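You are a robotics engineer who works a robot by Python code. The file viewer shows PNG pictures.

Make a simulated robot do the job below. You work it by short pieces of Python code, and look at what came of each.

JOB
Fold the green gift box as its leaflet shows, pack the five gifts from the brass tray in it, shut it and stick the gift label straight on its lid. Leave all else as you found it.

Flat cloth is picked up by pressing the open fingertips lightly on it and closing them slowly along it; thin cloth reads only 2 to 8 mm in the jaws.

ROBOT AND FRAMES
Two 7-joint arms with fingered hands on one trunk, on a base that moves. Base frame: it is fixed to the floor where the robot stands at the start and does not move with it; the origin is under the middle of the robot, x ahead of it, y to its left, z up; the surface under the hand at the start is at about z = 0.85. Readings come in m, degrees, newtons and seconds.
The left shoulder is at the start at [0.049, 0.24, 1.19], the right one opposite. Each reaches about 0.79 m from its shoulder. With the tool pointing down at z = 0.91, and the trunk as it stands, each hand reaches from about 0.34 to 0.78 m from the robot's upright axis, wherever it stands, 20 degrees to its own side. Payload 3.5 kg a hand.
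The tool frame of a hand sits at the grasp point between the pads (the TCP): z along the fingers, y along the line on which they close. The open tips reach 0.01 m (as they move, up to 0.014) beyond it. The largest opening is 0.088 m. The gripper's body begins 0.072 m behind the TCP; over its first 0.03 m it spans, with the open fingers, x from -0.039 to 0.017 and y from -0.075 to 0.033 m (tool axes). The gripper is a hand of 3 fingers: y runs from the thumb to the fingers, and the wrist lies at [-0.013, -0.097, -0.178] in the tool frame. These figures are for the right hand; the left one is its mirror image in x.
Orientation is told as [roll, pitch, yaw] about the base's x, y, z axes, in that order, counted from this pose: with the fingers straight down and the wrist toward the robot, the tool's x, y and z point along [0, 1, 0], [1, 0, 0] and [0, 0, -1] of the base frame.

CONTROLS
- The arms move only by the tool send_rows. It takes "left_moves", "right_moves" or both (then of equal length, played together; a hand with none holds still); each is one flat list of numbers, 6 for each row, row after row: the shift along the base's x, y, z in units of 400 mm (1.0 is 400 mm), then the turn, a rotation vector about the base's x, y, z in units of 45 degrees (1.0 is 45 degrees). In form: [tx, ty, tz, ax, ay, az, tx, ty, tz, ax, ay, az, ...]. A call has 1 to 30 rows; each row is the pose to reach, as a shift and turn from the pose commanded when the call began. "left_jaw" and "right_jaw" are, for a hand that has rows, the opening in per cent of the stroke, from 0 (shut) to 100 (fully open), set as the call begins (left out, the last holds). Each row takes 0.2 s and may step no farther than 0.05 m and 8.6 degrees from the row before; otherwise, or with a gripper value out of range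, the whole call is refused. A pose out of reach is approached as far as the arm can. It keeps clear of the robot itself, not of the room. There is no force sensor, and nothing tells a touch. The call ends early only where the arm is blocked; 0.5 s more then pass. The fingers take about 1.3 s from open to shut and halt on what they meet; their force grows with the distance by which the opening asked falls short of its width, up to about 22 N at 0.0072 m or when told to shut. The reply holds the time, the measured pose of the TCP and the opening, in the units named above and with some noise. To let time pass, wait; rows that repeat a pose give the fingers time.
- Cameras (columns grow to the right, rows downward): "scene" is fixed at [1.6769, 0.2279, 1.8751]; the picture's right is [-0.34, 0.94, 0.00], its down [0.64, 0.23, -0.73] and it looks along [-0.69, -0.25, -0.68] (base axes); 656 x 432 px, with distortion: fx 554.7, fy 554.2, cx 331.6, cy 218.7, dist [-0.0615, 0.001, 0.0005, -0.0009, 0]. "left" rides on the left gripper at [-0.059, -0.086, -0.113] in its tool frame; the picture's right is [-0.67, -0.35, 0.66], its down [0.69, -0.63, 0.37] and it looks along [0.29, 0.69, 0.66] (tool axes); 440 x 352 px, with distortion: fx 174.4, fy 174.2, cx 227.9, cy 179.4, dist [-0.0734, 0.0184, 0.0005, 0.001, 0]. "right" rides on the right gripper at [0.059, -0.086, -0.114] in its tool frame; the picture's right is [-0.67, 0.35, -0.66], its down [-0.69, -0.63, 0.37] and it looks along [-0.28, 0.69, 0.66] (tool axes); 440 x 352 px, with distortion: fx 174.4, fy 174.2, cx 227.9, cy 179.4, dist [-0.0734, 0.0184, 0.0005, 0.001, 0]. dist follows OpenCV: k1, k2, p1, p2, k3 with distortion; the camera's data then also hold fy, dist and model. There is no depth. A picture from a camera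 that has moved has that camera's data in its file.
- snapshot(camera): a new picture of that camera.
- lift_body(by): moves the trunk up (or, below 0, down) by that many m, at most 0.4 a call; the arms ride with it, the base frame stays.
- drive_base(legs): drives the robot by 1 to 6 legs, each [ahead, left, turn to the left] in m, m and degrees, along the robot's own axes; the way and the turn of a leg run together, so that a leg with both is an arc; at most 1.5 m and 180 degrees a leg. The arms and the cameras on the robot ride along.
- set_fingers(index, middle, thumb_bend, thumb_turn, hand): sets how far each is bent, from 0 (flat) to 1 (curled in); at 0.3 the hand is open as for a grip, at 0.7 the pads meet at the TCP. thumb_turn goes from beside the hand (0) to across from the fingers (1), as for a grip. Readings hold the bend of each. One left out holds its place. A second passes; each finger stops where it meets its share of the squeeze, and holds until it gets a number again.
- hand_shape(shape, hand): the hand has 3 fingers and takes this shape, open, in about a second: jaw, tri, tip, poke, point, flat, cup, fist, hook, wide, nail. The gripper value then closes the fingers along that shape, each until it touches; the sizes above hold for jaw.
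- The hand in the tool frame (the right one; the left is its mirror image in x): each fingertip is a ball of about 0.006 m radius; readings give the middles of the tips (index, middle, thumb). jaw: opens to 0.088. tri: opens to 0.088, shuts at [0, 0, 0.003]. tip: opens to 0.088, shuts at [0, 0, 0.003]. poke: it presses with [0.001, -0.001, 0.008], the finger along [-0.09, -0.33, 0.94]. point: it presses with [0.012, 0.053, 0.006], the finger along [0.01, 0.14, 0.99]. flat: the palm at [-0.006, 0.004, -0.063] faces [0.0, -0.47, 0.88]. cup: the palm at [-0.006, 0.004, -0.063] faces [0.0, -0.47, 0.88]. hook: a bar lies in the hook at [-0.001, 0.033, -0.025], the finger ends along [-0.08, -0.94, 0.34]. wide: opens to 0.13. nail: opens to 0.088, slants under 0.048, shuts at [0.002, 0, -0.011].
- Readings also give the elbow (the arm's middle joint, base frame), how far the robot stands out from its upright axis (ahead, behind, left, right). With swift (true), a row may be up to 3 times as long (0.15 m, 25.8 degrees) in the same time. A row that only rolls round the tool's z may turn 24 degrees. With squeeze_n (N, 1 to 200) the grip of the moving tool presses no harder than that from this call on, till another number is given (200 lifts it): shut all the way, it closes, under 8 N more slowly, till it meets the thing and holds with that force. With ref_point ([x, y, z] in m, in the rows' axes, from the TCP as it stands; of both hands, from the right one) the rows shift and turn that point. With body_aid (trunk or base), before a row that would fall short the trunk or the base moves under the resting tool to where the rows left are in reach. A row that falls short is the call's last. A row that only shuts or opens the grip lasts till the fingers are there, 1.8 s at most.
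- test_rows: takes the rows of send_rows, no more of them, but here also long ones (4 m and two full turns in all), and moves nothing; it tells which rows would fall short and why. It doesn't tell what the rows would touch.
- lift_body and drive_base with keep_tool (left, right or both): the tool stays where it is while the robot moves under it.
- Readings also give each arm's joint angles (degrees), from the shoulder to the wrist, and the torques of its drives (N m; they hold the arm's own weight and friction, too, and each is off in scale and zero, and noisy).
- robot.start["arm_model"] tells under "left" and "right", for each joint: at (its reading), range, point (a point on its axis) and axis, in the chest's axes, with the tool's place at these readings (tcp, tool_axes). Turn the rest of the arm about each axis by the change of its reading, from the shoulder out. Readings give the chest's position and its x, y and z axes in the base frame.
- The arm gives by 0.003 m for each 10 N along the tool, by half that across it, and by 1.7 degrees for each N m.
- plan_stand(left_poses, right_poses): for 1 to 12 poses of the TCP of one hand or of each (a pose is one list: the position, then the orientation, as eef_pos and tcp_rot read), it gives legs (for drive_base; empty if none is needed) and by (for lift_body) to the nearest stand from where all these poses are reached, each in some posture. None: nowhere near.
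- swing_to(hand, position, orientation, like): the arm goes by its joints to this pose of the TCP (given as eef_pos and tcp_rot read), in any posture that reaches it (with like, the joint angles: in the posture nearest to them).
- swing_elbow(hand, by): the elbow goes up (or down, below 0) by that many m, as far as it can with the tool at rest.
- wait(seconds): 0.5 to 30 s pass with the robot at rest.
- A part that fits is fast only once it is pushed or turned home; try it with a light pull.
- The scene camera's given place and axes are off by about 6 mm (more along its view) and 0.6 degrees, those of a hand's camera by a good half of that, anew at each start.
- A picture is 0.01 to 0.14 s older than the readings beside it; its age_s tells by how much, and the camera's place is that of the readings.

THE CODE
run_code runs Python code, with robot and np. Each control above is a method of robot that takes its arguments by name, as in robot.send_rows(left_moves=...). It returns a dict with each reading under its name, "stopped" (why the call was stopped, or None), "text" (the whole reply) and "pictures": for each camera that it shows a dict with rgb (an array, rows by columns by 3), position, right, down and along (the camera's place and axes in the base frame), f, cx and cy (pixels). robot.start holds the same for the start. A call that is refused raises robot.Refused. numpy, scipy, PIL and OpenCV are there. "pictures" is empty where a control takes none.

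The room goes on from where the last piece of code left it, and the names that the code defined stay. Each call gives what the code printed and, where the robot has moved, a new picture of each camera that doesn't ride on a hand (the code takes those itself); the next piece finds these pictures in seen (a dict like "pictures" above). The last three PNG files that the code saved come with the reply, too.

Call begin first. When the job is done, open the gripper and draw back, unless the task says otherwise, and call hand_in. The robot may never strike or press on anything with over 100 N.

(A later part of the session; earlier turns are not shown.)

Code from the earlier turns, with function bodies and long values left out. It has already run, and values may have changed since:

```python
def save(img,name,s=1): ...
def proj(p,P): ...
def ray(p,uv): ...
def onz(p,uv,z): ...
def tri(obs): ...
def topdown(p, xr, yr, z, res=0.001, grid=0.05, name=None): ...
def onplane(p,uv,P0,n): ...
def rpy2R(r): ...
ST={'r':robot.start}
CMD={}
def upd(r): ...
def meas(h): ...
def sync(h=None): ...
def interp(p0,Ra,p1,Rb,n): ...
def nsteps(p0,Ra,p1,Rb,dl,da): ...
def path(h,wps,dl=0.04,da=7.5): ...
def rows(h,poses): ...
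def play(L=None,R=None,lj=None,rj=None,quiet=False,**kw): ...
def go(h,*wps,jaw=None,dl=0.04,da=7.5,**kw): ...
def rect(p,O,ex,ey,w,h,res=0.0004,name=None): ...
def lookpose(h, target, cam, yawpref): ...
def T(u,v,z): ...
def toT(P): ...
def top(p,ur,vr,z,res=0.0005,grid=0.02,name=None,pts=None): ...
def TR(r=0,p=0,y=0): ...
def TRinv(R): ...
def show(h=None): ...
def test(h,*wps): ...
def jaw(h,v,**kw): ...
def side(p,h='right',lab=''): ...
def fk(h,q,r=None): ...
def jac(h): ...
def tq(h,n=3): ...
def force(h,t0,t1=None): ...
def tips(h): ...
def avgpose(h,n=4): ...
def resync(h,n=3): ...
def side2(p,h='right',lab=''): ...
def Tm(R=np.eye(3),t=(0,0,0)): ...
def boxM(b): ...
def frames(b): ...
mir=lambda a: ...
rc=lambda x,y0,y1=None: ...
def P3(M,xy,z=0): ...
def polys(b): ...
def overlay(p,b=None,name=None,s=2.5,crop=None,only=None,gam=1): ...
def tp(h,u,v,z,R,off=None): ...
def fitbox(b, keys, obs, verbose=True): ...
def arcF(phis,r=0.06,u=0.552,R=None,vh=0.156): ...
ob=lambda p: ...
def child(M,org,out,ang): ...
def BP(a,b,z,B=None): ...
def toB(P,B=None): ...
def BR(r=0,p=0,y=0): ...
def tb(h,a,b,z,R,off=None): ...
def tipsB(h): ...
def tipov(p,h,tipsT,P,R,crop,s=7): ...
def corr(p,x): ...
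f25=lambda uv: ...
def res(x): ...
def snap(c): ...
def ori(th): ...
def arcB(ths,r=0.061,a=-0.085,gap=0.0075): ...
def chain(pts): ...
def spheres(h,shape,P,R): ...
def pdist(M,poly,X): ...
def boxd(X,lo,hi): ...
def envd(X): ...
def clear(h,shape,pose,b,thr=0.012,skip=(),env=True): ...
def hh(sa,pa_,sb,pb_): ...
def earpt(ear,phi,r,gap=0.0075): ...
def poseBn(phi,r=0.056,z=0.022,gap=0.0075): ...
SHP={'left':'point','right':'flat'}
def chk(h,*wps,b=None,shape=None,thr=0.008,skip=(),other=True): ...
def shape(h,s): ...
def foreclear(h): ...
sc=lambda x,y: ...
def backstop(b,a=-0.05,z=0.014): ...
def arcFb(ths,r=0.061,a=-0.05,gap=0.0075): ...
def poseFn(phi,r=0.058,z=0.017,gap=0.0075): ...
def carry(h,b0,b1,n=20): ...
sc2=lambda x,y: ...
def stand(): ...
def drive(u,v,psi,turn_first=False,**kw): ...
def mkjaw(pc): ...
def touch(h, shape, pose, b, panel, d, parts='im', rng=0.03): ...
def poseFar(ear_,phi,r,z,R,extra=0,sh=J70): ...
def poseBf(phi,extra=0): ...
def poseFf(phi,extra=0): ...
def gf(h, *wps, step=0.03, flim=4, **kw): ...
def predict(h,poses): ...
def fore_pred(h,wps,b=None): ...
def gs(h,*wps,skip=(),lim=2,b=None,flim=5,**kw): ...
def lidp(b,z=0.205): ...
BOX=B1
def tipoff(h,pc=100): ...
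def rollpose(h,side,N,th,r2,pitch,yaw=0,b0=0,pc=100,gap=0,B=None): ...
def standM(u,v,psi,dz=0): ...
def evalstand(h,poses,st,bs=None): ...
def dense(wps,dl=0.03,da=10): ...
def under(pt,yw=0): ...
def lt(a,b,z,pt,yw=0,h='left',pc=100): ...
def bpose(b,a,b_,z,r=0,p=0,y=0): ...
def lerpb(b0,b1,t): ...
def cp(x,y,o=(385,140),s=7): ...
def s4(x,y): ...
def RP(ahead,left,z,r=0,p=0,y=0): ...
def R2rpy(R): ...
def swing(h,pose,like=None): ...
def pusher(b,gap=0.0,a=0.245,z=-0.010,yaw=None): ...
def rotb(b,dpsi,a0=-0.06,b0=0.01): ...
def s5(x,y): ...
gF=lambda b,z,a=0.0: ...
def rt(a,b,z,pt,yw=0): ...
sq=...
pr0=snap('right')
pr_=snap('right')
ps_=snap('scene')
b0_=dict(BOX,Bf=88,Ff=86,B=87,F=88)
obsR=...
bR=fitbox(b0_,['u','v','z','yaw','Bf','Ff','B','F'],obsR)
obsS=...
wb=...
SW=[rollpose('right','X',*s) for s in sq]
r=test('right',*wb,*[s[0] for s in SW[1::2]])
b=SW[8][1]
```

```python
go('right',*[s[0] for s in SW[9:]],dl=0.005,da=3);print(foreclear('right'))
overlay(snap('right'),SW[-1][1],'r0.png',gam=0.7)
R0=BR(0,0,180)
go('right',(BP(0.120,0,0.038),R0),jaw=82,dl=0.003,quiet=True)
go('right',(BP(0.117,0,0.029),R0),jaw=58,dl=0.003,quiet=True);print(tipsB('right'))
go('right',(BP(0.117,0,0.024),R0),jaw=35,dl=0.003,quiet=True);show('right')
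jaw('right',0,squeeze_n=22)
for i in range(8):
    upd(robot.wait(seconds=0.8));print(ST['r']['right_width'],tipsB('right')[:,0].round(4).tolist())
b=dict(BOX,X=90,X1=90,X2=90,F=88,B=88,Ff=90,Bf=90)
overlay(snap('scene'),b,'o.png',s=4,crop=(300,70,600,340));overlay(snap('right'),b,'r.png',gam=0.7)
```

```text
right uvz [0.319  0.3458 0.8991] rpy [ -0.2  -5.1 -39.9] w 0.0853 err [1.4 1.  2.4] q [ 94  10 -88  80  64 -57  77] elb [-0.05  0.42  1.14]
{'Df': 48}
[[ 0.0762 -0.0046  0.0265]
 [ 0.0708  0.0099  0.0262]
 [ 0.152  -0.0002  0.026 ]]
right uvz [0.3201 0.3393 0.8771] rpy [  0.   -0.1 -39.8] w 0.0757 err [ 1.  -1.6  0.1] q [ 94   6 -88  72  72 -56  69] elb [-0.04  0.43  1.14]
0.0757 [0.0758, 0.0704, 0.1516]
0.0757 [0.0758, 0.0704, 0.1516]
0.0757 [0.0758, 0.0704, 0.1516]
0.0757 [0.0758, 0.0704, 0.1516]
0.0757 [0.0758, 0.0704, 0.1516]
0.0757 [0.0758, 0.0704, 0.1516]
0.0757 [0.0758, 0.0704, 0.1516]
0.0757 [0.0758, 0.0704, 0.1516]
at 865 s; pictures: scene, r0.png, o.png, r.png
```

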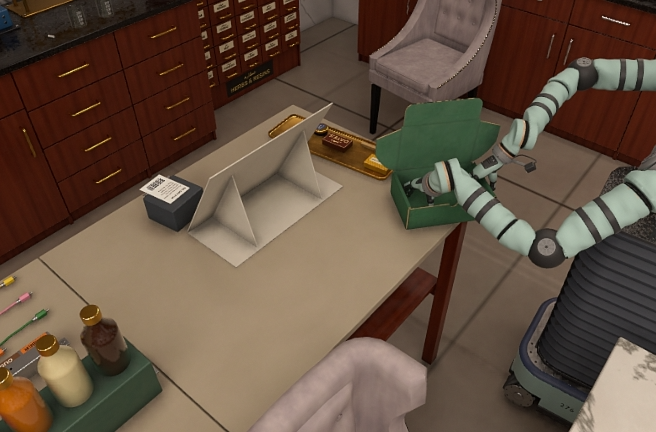

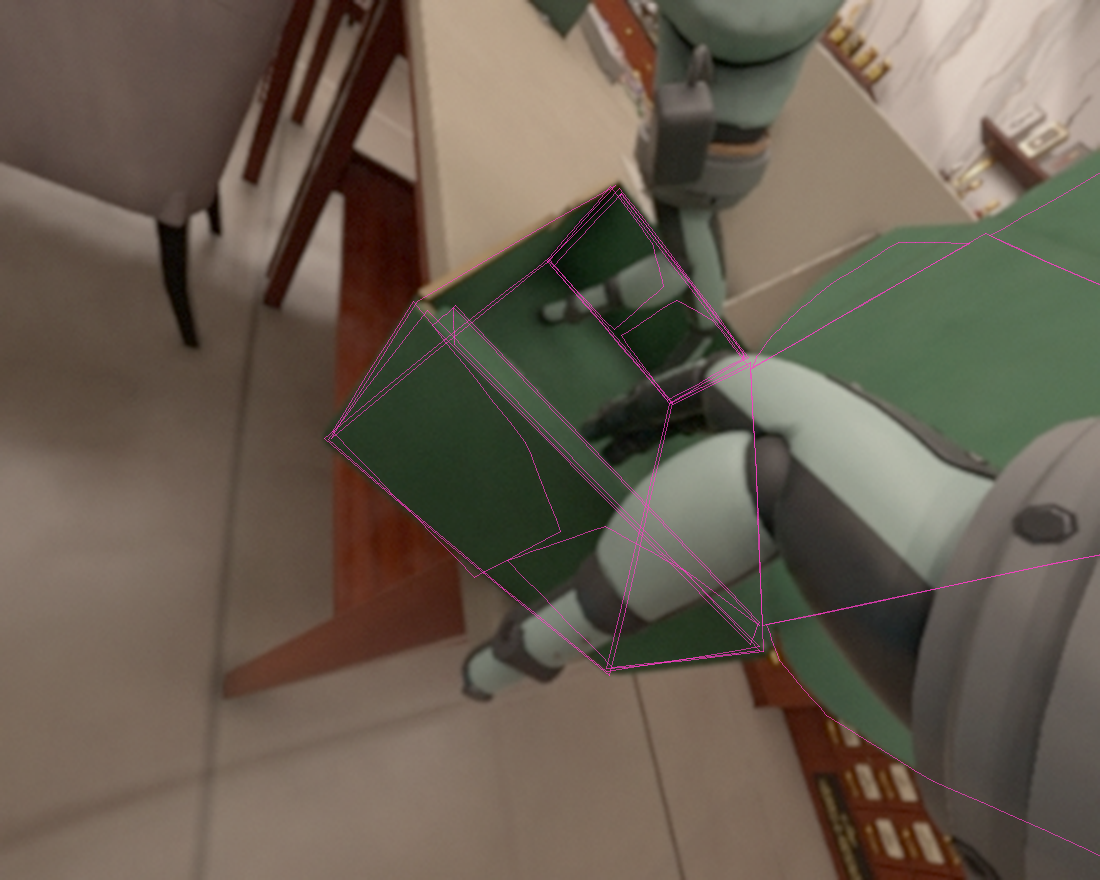

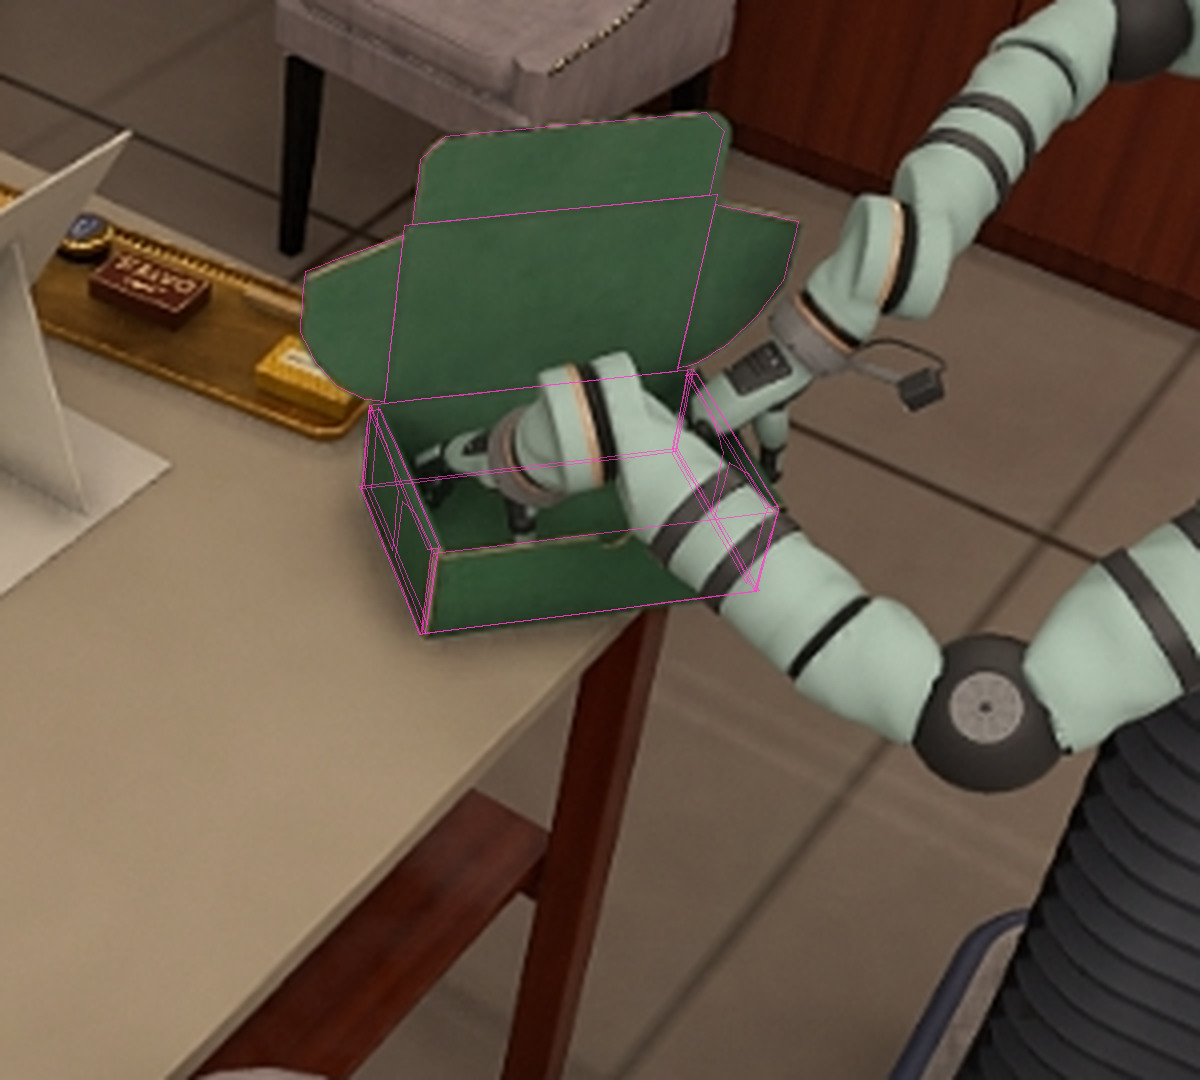

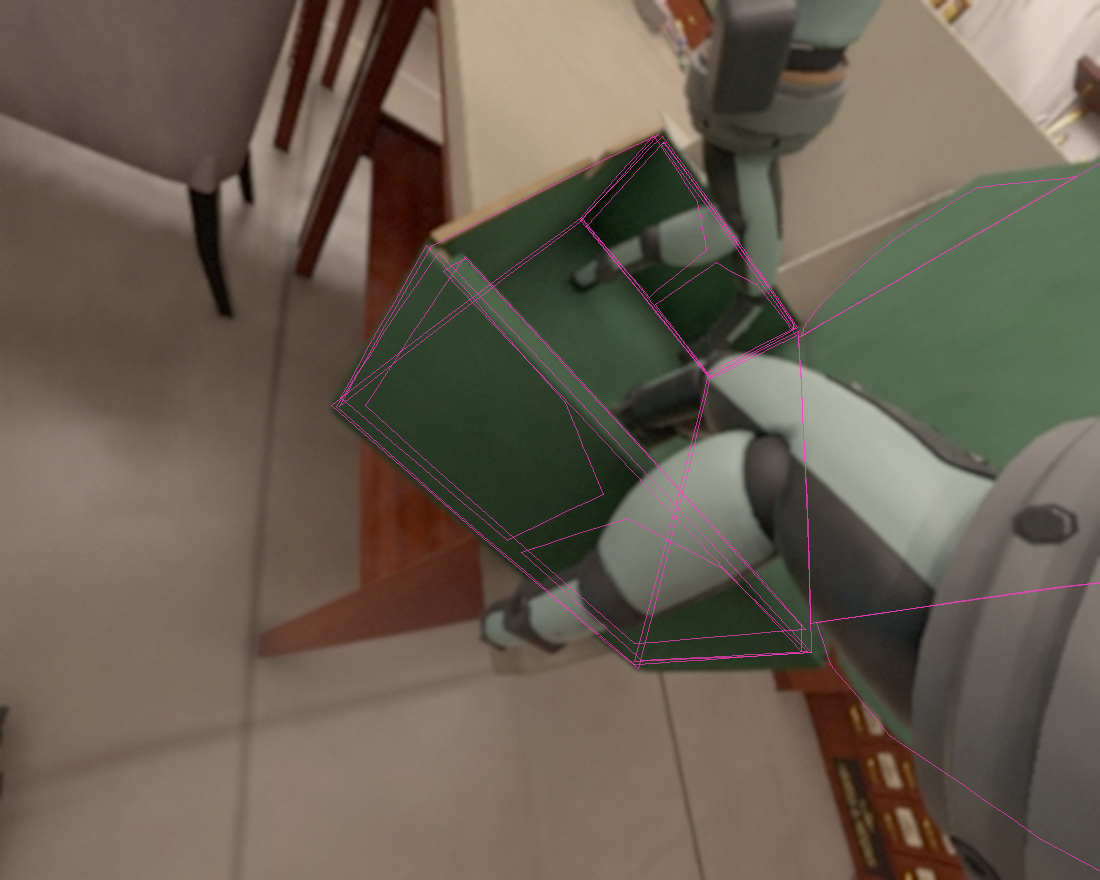

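```python
t0=np.array(ST['r']['right_joint torques']);print(ST['r']['right_bend'],ST['r']['right_fingertips'])
for a,z in ((0.120,0.026),(0.124,0.027),(0.128,0.027)):
    go('right',(BP(a,0,z),R0),quiet=True);upd(robot.wait(seconds=0.5))
    F=force('right',t0);c,s=np.cos(np.radians(BOX['yaw'])),np.sin(np.radians(BOX['yaw']))
    print(a,'Fa,Fb,Fz',np.round([F[0]*c+F[1]*s,-F[0]*s+F[1]*c,F[2]],1),toB(meas('right')[0]).round(4),ST['r']['right_width'],tipsB('right')[:,0].round(4).tolist())
    if ST['r']['right_width']<0.06:break
overlay(snap('right'),b,'r.png',gam=0.7)
```

```text
[0.4, 0.34, 0.36, 0.98] [[0.0049, 0.0394, 0.0036], [-0.0096, 0.0448, 0.0039], [0.0005, -0.0364, 0.0039]]
0.12 Fa,Fb,Fz [ 0.6 -0.5  1.2] [0.118  0.0006 0.0266] 0.0758 [0.0786, 0.0732, 0.1544]
0.124 Fa,Fb,Fz [-0.7 -0.3 -0.2] [0.1215 0.0002 0.0277] 0.0758 [0.0818, 0.0767, 0.1579]
0.128 Fa,Fb,Fz [1.8 0.5 2.3] [ 0.1252 -0.0004  0.028 ] 0.0759 [0.0855, 0.0804, 0.1616]
at 872 s; pictures: scene, r.png
```

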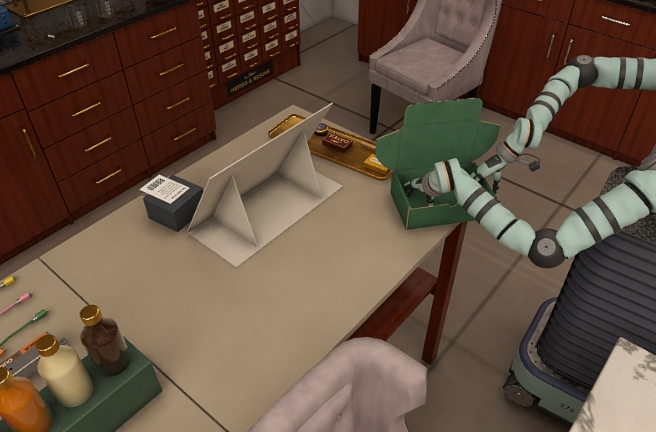

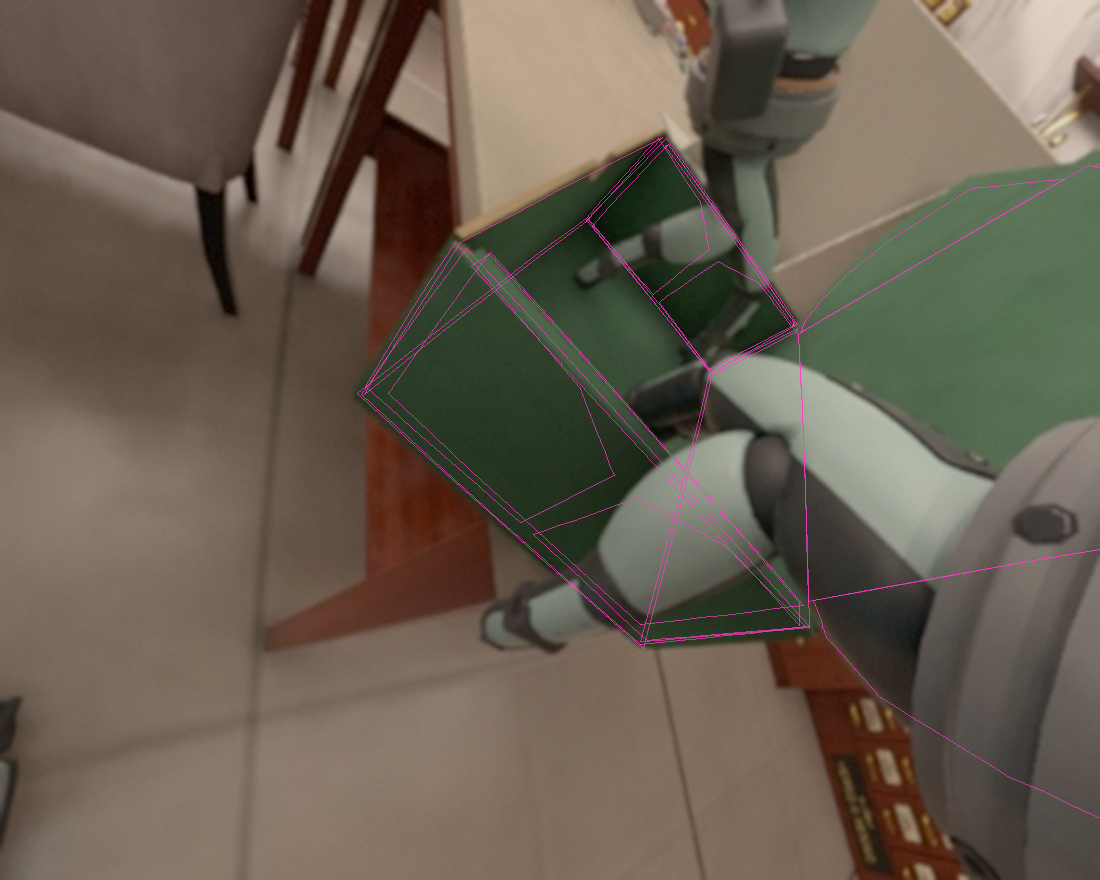

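```python
go('right',(BP(0.120,0,0.026),R0),quiet=True)
r=upd(robot.set_fingers(hand='right',index=0.5,middle=0.5,thumb_bend=0.55));print(r['stopped'],r['right_bend'],r['right_width'],tipsB('right')[:,0].round(4))
go('right',(BP(0.118,0,0.024),R0),quiet=True);print(ST['r']['right_bend'],ST['r']['right_width'],tipsB('right').round(4))
```

```text
None [0.5, 0.5, 0.55, 0.99] 0.0356 [0.0905 0.0893 0.1402]
[0.49, 0.49, 0.53, 0.99] 0.0359 [[ 0.0884 -0.0045  0.021 ]
 [ 0.0874  0.0092  0.0208]
 [ 0.1388 -0.0026  0.0217]]
at 877 s; pictures: scene
```

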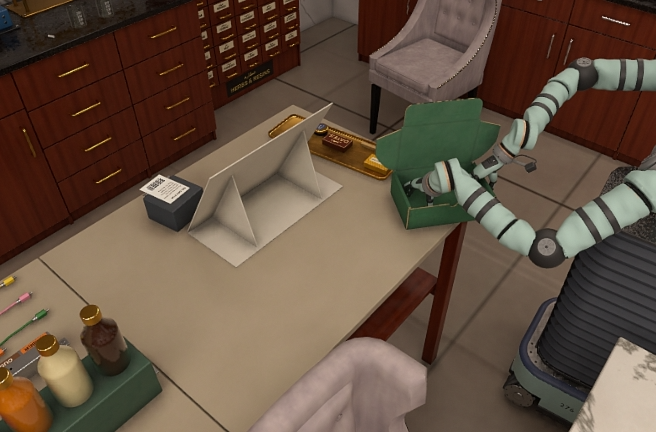

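```python
r=upd(robot.set_fingers(hand='right',index=0.6,middle=0.6,thumb_bend=0.66));print(r['right_bend'],r['right_width'],tipsB('right')[:,0].round(4))
r=upd(robot.set_fingers(hand='right',index=0.78,middle=0.78,thumb_bend=0.76));print(r['right_bend'],r['right_width'],tipsB('right')[:,0].round(4))
for i in range(5):
    upd(robot.wait(seconds=0.8));print(ST['r']['right_bend'],ST['r']['right_width'],tipsB('right')[:,0].round(4).tolist())
overlay(snap('right'),b,'r.png',gam=0.7)
```

```text
[0.59, 0.58, 0.65, 1.0] 0.0185 [0.0972 0.0981 0.1307]
[0.56, 0.56, 0.68, 1.0] 0.018 [0.098  0.0981 0.1311]
[0.56, 0.56, 0.68, 1.0] 0.018 [0.0979, 0.098, 0.131]
[0.56, 0.56, 0.68, 1.0] 0.018 [0.0979, 0.098, 0.131]
[0.56, 0.56, 0.68, 1.0] 0.018 [0.0979, 0.098, 0.1315]
[0.56, 0.56, 0.68, 1.0] 0.018 [0.0979, 0.098, 0.1315]
[0.56, 0.56, 0.68, 1.0] 0.018 [0.0979, 0.098, 0.1315]
at 886 s; pictures: scene, r.png
```

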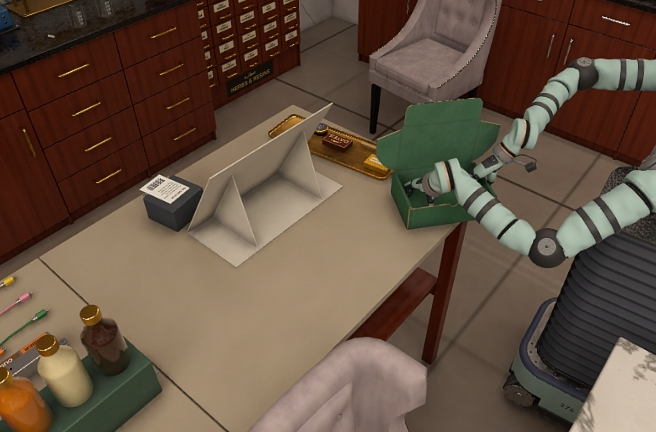

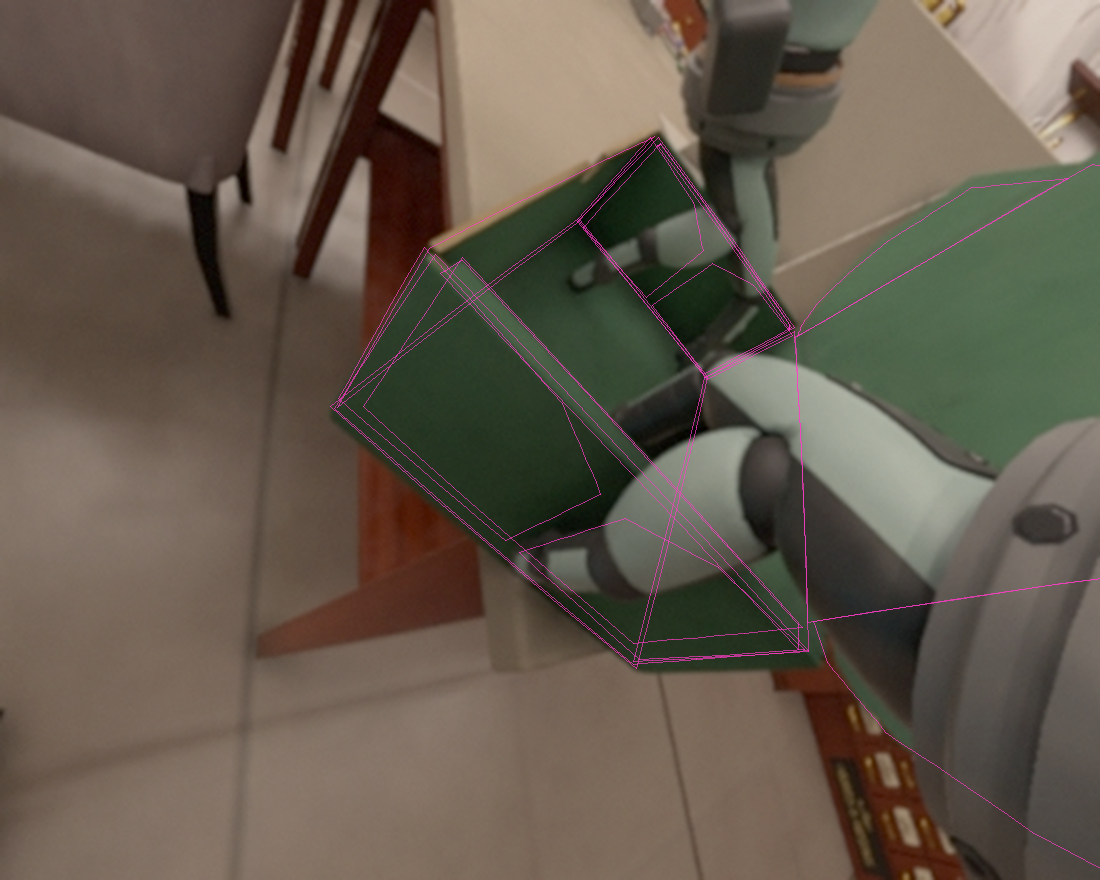

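```python
jaw('right',0,squeeze_n=200)
for i in range(7):
    upd(robot.wait(seconds=0.8));print(ST['r']['right_bend'],ST['r']['right_width'],tipsB('right')[:,0].round(4).tolist())
```

```text
[0.68, 0.67, 0.69, 1.0] 0.0043 [0.1076, 0.1067, 0.1238]
[0.67, 0.67, 0.69, 1.0] 0.0037 [0.1081, 0.1069, 0.1239]
[0.67, 0.67, 0.69, 1.0] 0.0037 [0.1078, 0.107, 0.1238]
[0.67, 0.67, 0.69, 1.0] 0.0037 [0.1079, 0.1071, 0.1239]
[0.67, 0.66, 0.69, 1.0] 0.0038 [0.1062, 0.1055, 0.1222]
[0.67, 0.66, 0.69, 1.0] 0.0037 [0.1061, 0.1054, 0.1221]
[0.66, 0.65, 0.69, 1.0] 0.0034 [0.1065, 0.1057, 0.1229]
at 895 s; pictures: scene
```

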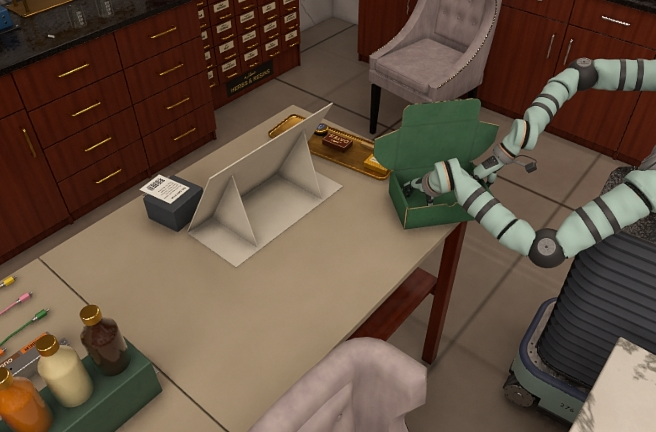

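```python
upd(robot.wait(seconds=3))
BOX.update(X=90,X1=90,X2=90,F=88,B=88,Ff=90,Bf=90)
jaw('right',75);upd(robot.wait(seconds=1.0));SHP['right']=mkjaw(75);sync('right');show('right')
pr,Rr=CMD['right']
go('left',(BP(-0.06,0,0.02),BR(0,0,115)),quiet=True)
w=[(pr+[0,0,0.085],Rr),(BP(0.2,0.0,0.12),BR(0,-15,180))]
gs('right',*w,skip=('X','X1','X2','Ff','Bf'))
gs('left',(BP(-0.03,-0.01,0.11),BR(0,0,100)),skip=('base',))
ps_=snap('scene');pl_=snap('left');pr_=snap('right');overlay(ps_,BOX,'o.png',s=4,crop=(300,70,600,340));overlay(pl_,BOX,'l.png',gam=0.6);overlay(pr_,BOX,'r.png',gam=0.7)
```

```text
right uvz [0.3193 0.3395 0.8781] rpy [ -0.1   0.  -39.8] w 0.0667 err [0. 0. 0.] q [ 93   6 -88  72  72 -56  69] elb [-0.04  0.43  1.14]
near right {} fore {'Df': 27} [-0.13  0.41  1.18]
right uvz [0.2549 0.3953 0.9721] rpy [ -0.2 -14.7 -39.9] w 0.0667 err [-0.5  1.3 -0.9] q [ 96  26 -85 114  54 -71 100] elb [-0.13  0.4   1.18]
left uvz [0.4386 0.253  0.9633] rpy [   0.3   -0.3 -119.8] w 0.0859 err [ 0.2 -1.4  0.3] q [ 42  52  -9  92  95 -95  16] elb [0.54 0.6  1.03]
at 908 s; pictures: scene, o.png, l.png, r.png
```

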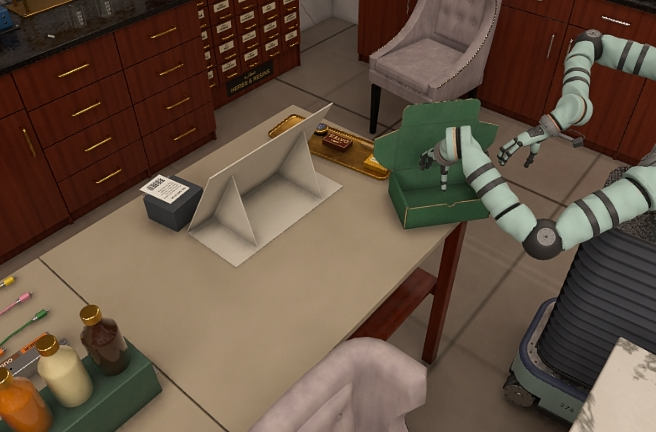

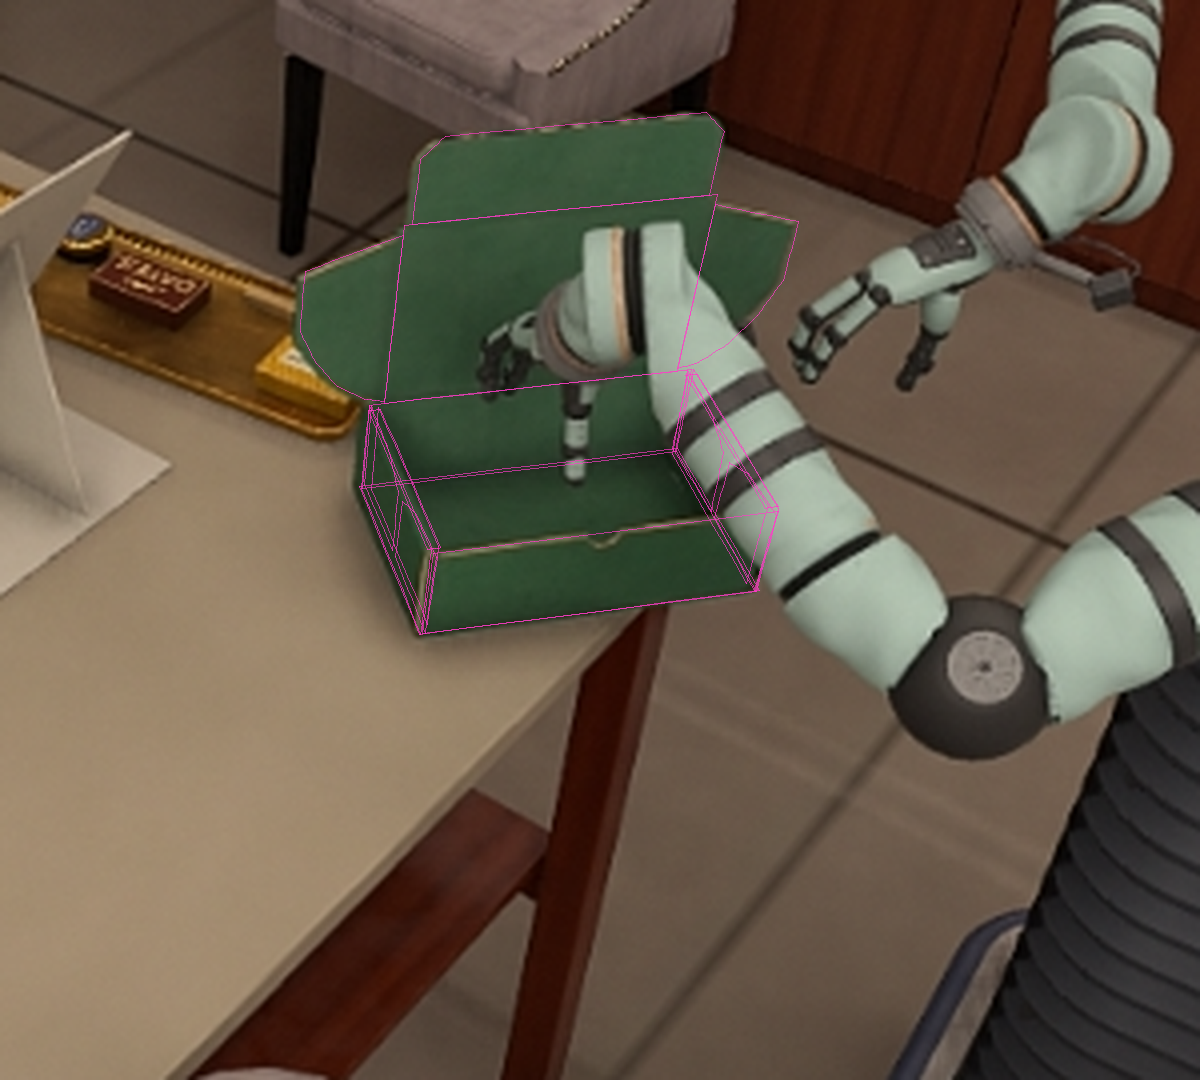

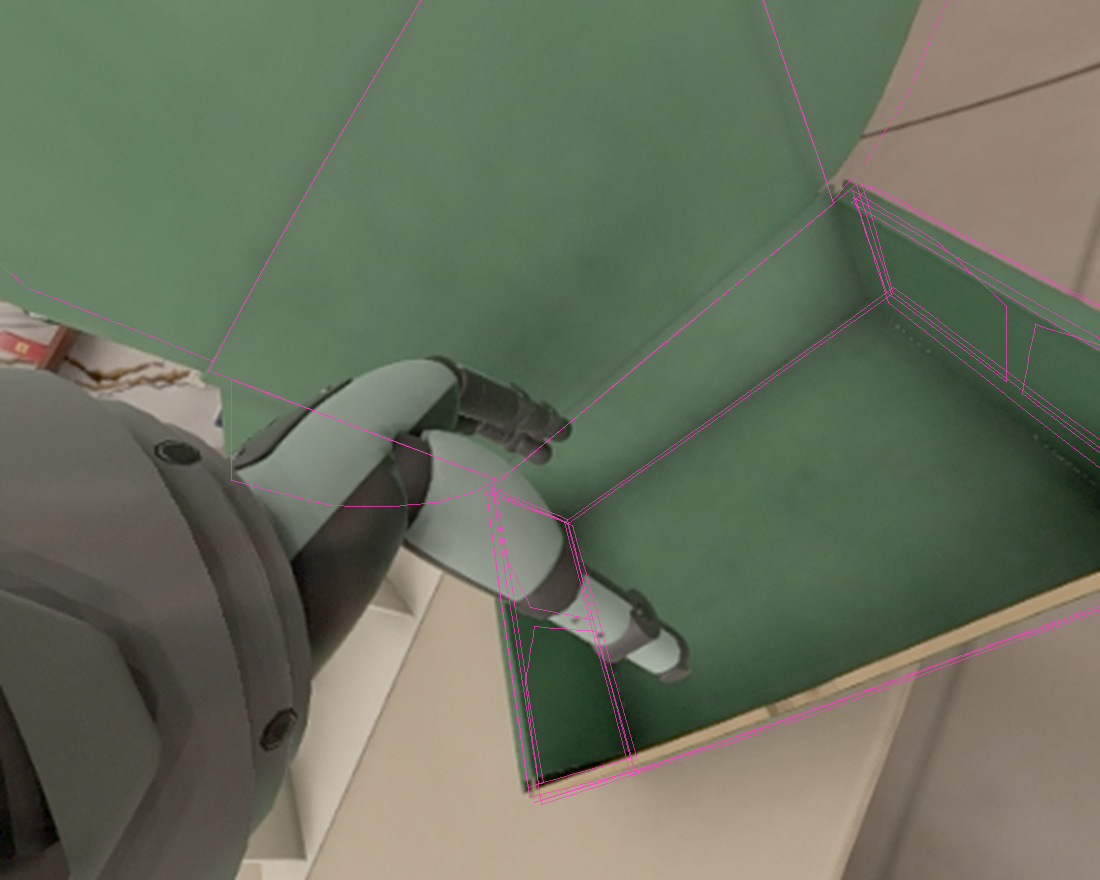

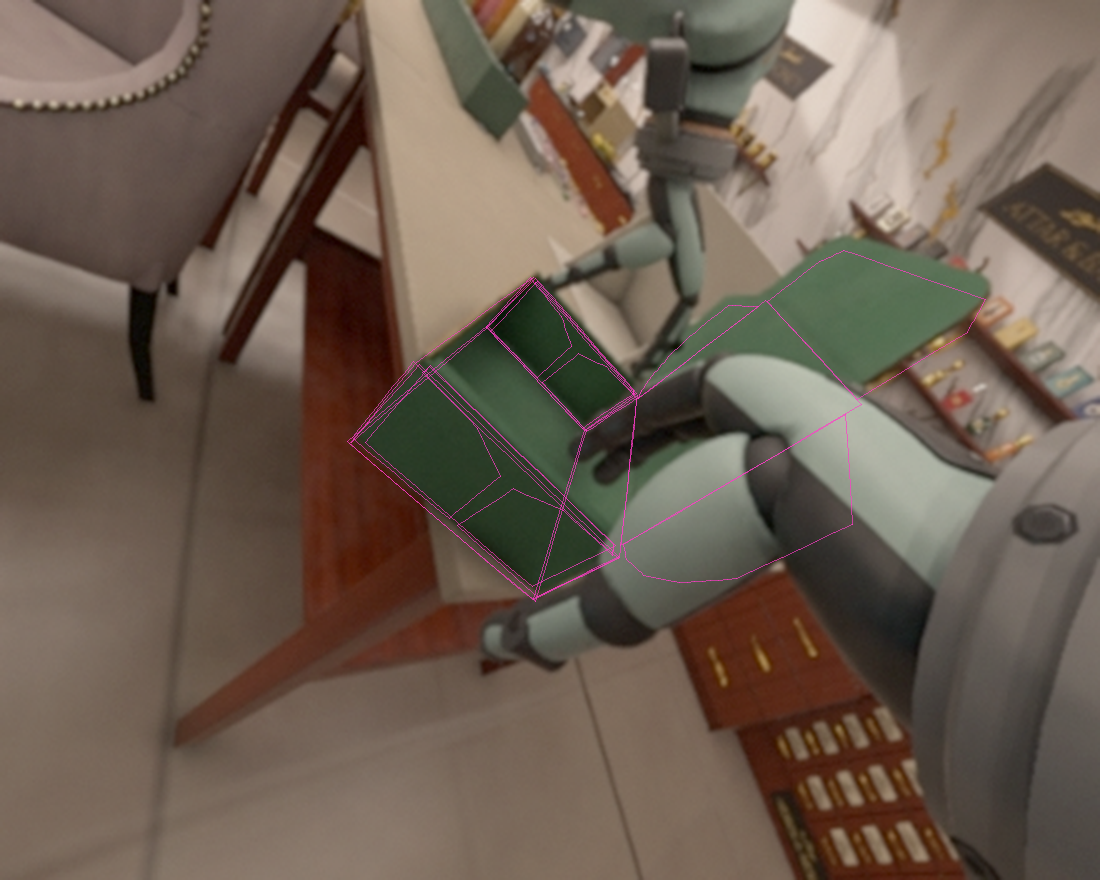

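```python
gs('left',(BP(0.0,-0.02,0.095),BR(0,0,92)),skip=('base',))
def avg(c,n=4):
    ps=[snap(c) for i in range(n)];p=dict(ps[-1]);p['rgb']=np.mean([q['rgb'].astype(float) for q in ps],0).astype(np.uint8);return p
pl_=avg('left')
save((255*(pl_['rgb'][40:300,260:440]/255)**0.55).astype(np.uint8),'l2.png',4.5)
overlay(pl_,BOX,'l.png',gam=0.6)
```

```text
left uvz [0.4217 0.2804 0.9493] rpy [   0.4   -0.3 -127.8] w 0.0859 err [-0.1 -0.9  1.3] q [ 38  52  -9  96  99 -95  11] elb [0.55 0.61 1.02]
at 909 s; pictures: scene, l2.png, l.png
```

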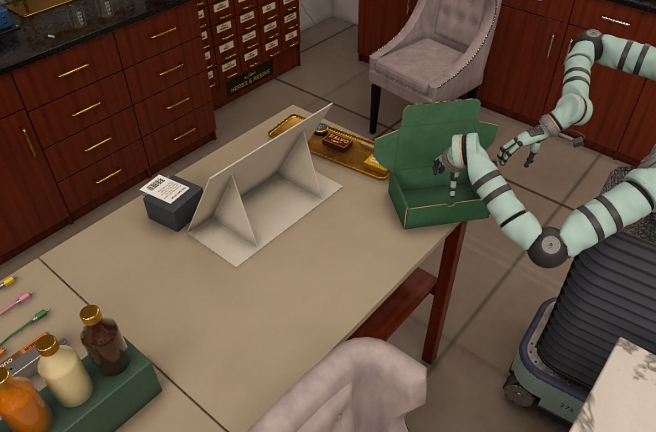

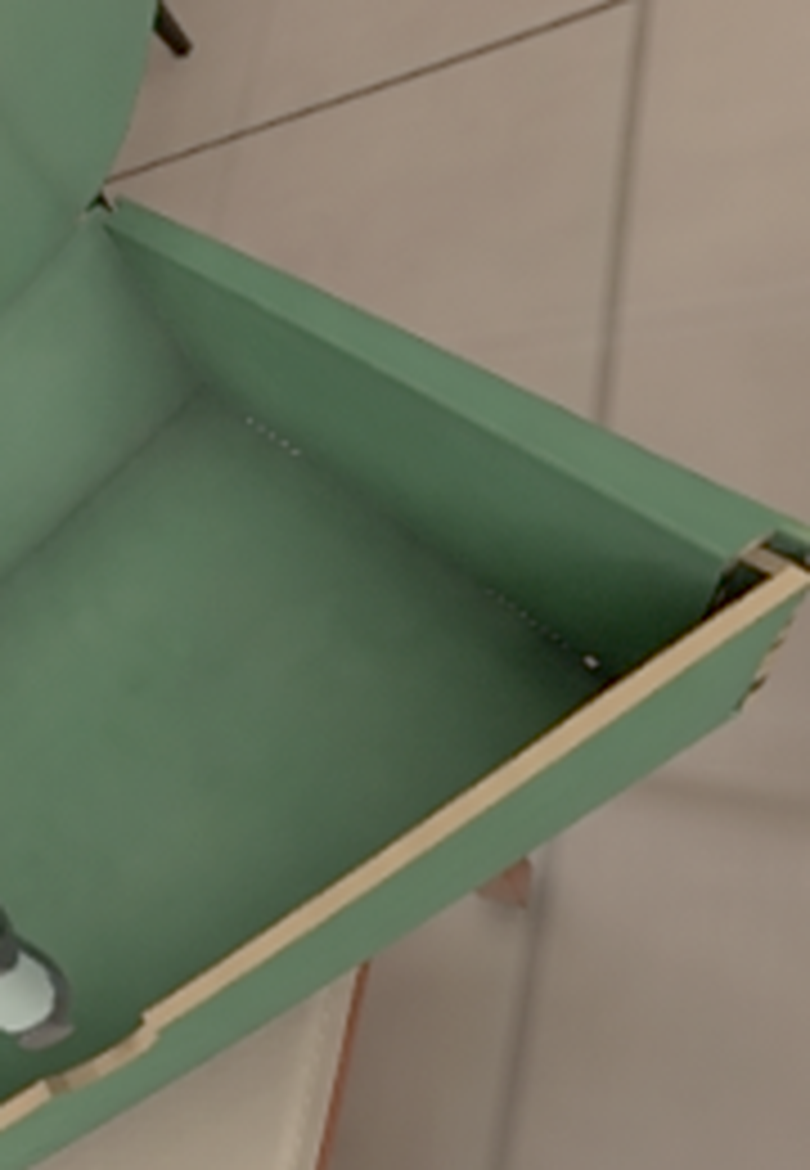

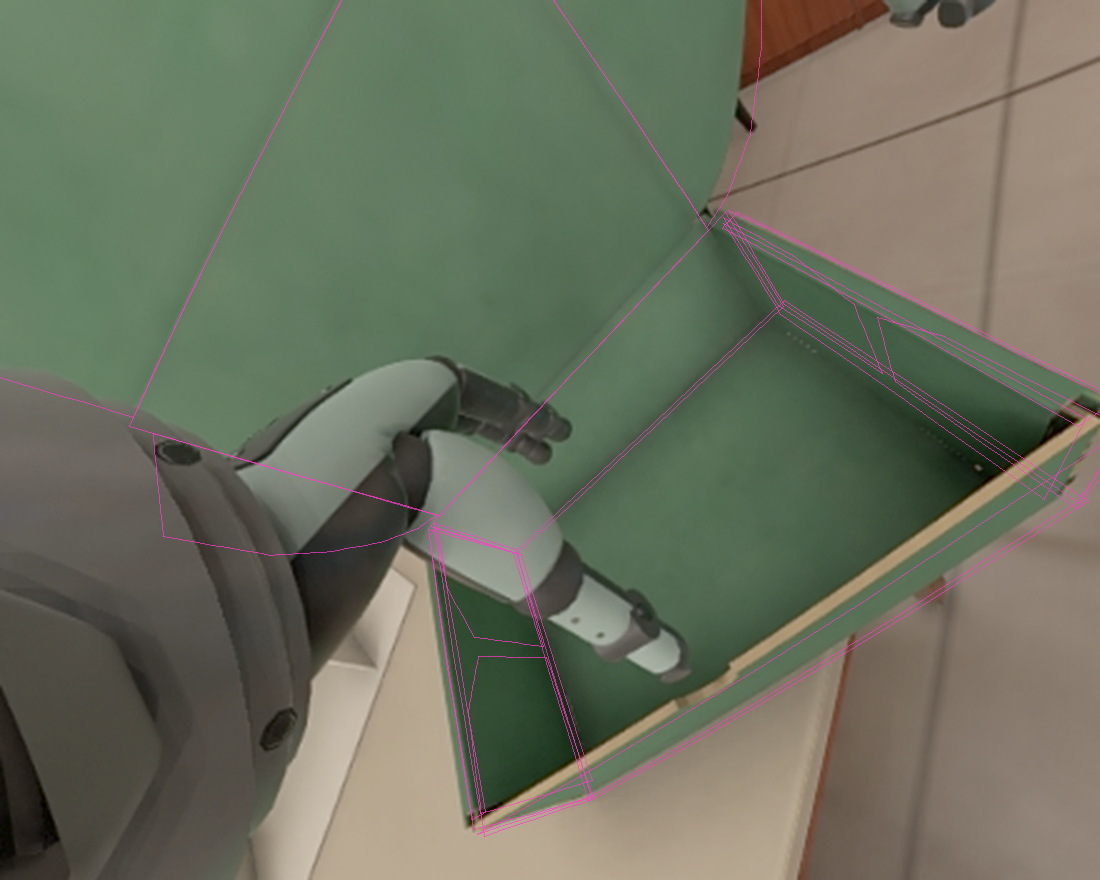

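```python
ps_=snap('scene')
obs=[(pl_,'F',(0.074,-0.119),(472,826),2.5),(pl_,'F',(0.074,0.119),(1092,415),2.5),(pl_,'B',(0.074,0.119),(706,214),2.5),
 (ps_,'F',(0.074,-0.119),s5(432,554),1),(ps_,'base',(-0.1215,-0.0785),s5(420,634),1),(ps_,'Dn',(0.065,-0.122),s5(298,277),1),(ps_,'Df',(0.065,0.122),s5(790,219),1)]
BOX.update(fitbox(BOX,['u','v','yaw','L'],obs))
gL=lambda b,z:bpose(b,-0.07,-0.0795,z,0,0,90)
gR=lambda b,z:bpose(b,0.117,-0.02,z,0,0,180)
b1=dict(BOX,u=0.41,v=0.255,yaw=185);bs=[lerpb(BOX,b1,t) for t in np.linspace(0,1,10)]
print(evalstand('left',[gL(b,0.048) for b in bs],stand()+(0,),bs))
print(evalstand('right',[gR(b,0.045) for b in bs],stand()+(0,),bs))
print(chk('left',gL(BOX,0.11),gL(BOX,0.048),shape=mkjaw(55)),chk('right',gR(BOX,0.12),gR(BOX,0.045),shape=mkjaw(65)))
test('left',gL(BOX,0.11),gL(BOX,0.048),gL(b1,0.048));test('right',gR(BOX,0.12),gR(BOX,0.045),gR(b1,0.045));
```

```text
{'u': np.float64(0.3698), 'v': np.float64(0.2593), 'yaw': np.float64(124.6773), 'L': np.float64(16.4105)} res [ -3.8 -64.2  16.1   0.6 -96.9  79.8  -3.2 -16.3  -3.5 -16.5  13.6 -12.   19.7   9.8]
(array([ 84.,  70., 139.,  29.,  55.,  62., 115.]), {}, array([0.53, 0.57, 1.02]), array([0.57, 0.7 , 1.  ]))
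(array([73., 21., 60., 27., 41., 90., 74.]), {'Df': 24}, array([-0.02,  0.43,  1.15]), array([-0.01,  0.44,  1.12]))
{} {}
every row is in reach
every row is in reach
at 909 s; pictures: scene
```

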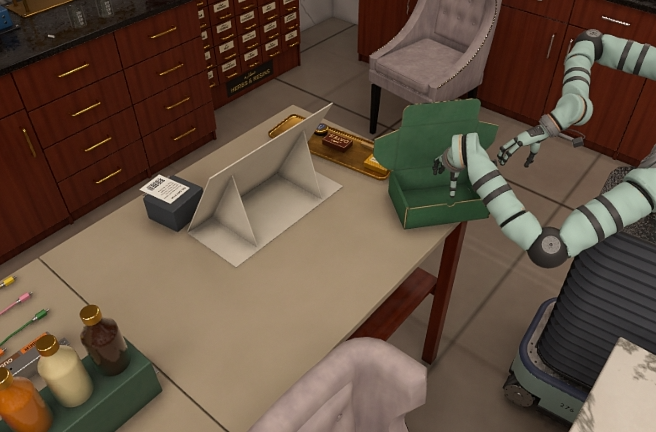

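```python
obs[2]=(pl_,'B',(0.074,-0.119),(706,214),2.5)
BOX.update(u=0.409,v=0.266,yaw=140.2,L=4)
BOX.update(fitbox(BOX,['u','v','yaw','L'],obs))
b1=dict(BOX,u=0.41,v=0.255,yaw=185);bs=[lerpb(BOX,b1,t) for t in np.linspace(0,1,10)]
print(evalstand('left',[gL(b,0.048) for b in bs],stand()+(0,),bs))
print(evalstand('right',[gR(b,0.045) for b in bs],stand()+(0,),bs))
print(chk('left',gL(BOX,0.11),gL(BOX,0.048),shape=mkjaw(55)),chk('right',gR(BOX,0.12),gR(BOX,0.045),shape=mkjaw(65)))
test('left',gL(BOX,0.11),gL(BOX,0.048),gL(b1,0.048));test('right',gR(BOX,0.12),gR(BOX,0.045),gR(b1,0.045))
overlay(ps_,BOX,'o.png',s=4,crop=(300,70,600,340));overlay(pl_,BOX,'l.png',gam=0.6)
```

```text
{'u': np.float64(0.409), 'v': np.float64(0.2599), 'yaw': np.float64(140.9849), 'L': np.float64(6.2519)} res [-0.   0.7 -0.2 -1.   1.6  1.4 -0.9 -0.6 -1.5 -0.5  0.2 -0.6  0.2  0.5]
(array([ 84.,  75., 143.,  29.,  61.,  71., 116.]), {}, array([0.55, 0.62, 1.01]), array([0.57, 0.7 , 0.99]))
(array([ 73.,  21.,  58.,  27.,  41.,  95., 102.]), {'Df': 42}, array([-0.03,  0.43,  1.15]), array([-0.01,  0.44,  1.12]))
{} {}
every row is in reach
every row is in reach
at 909 s; pictures: scene, o.png, l.png
```

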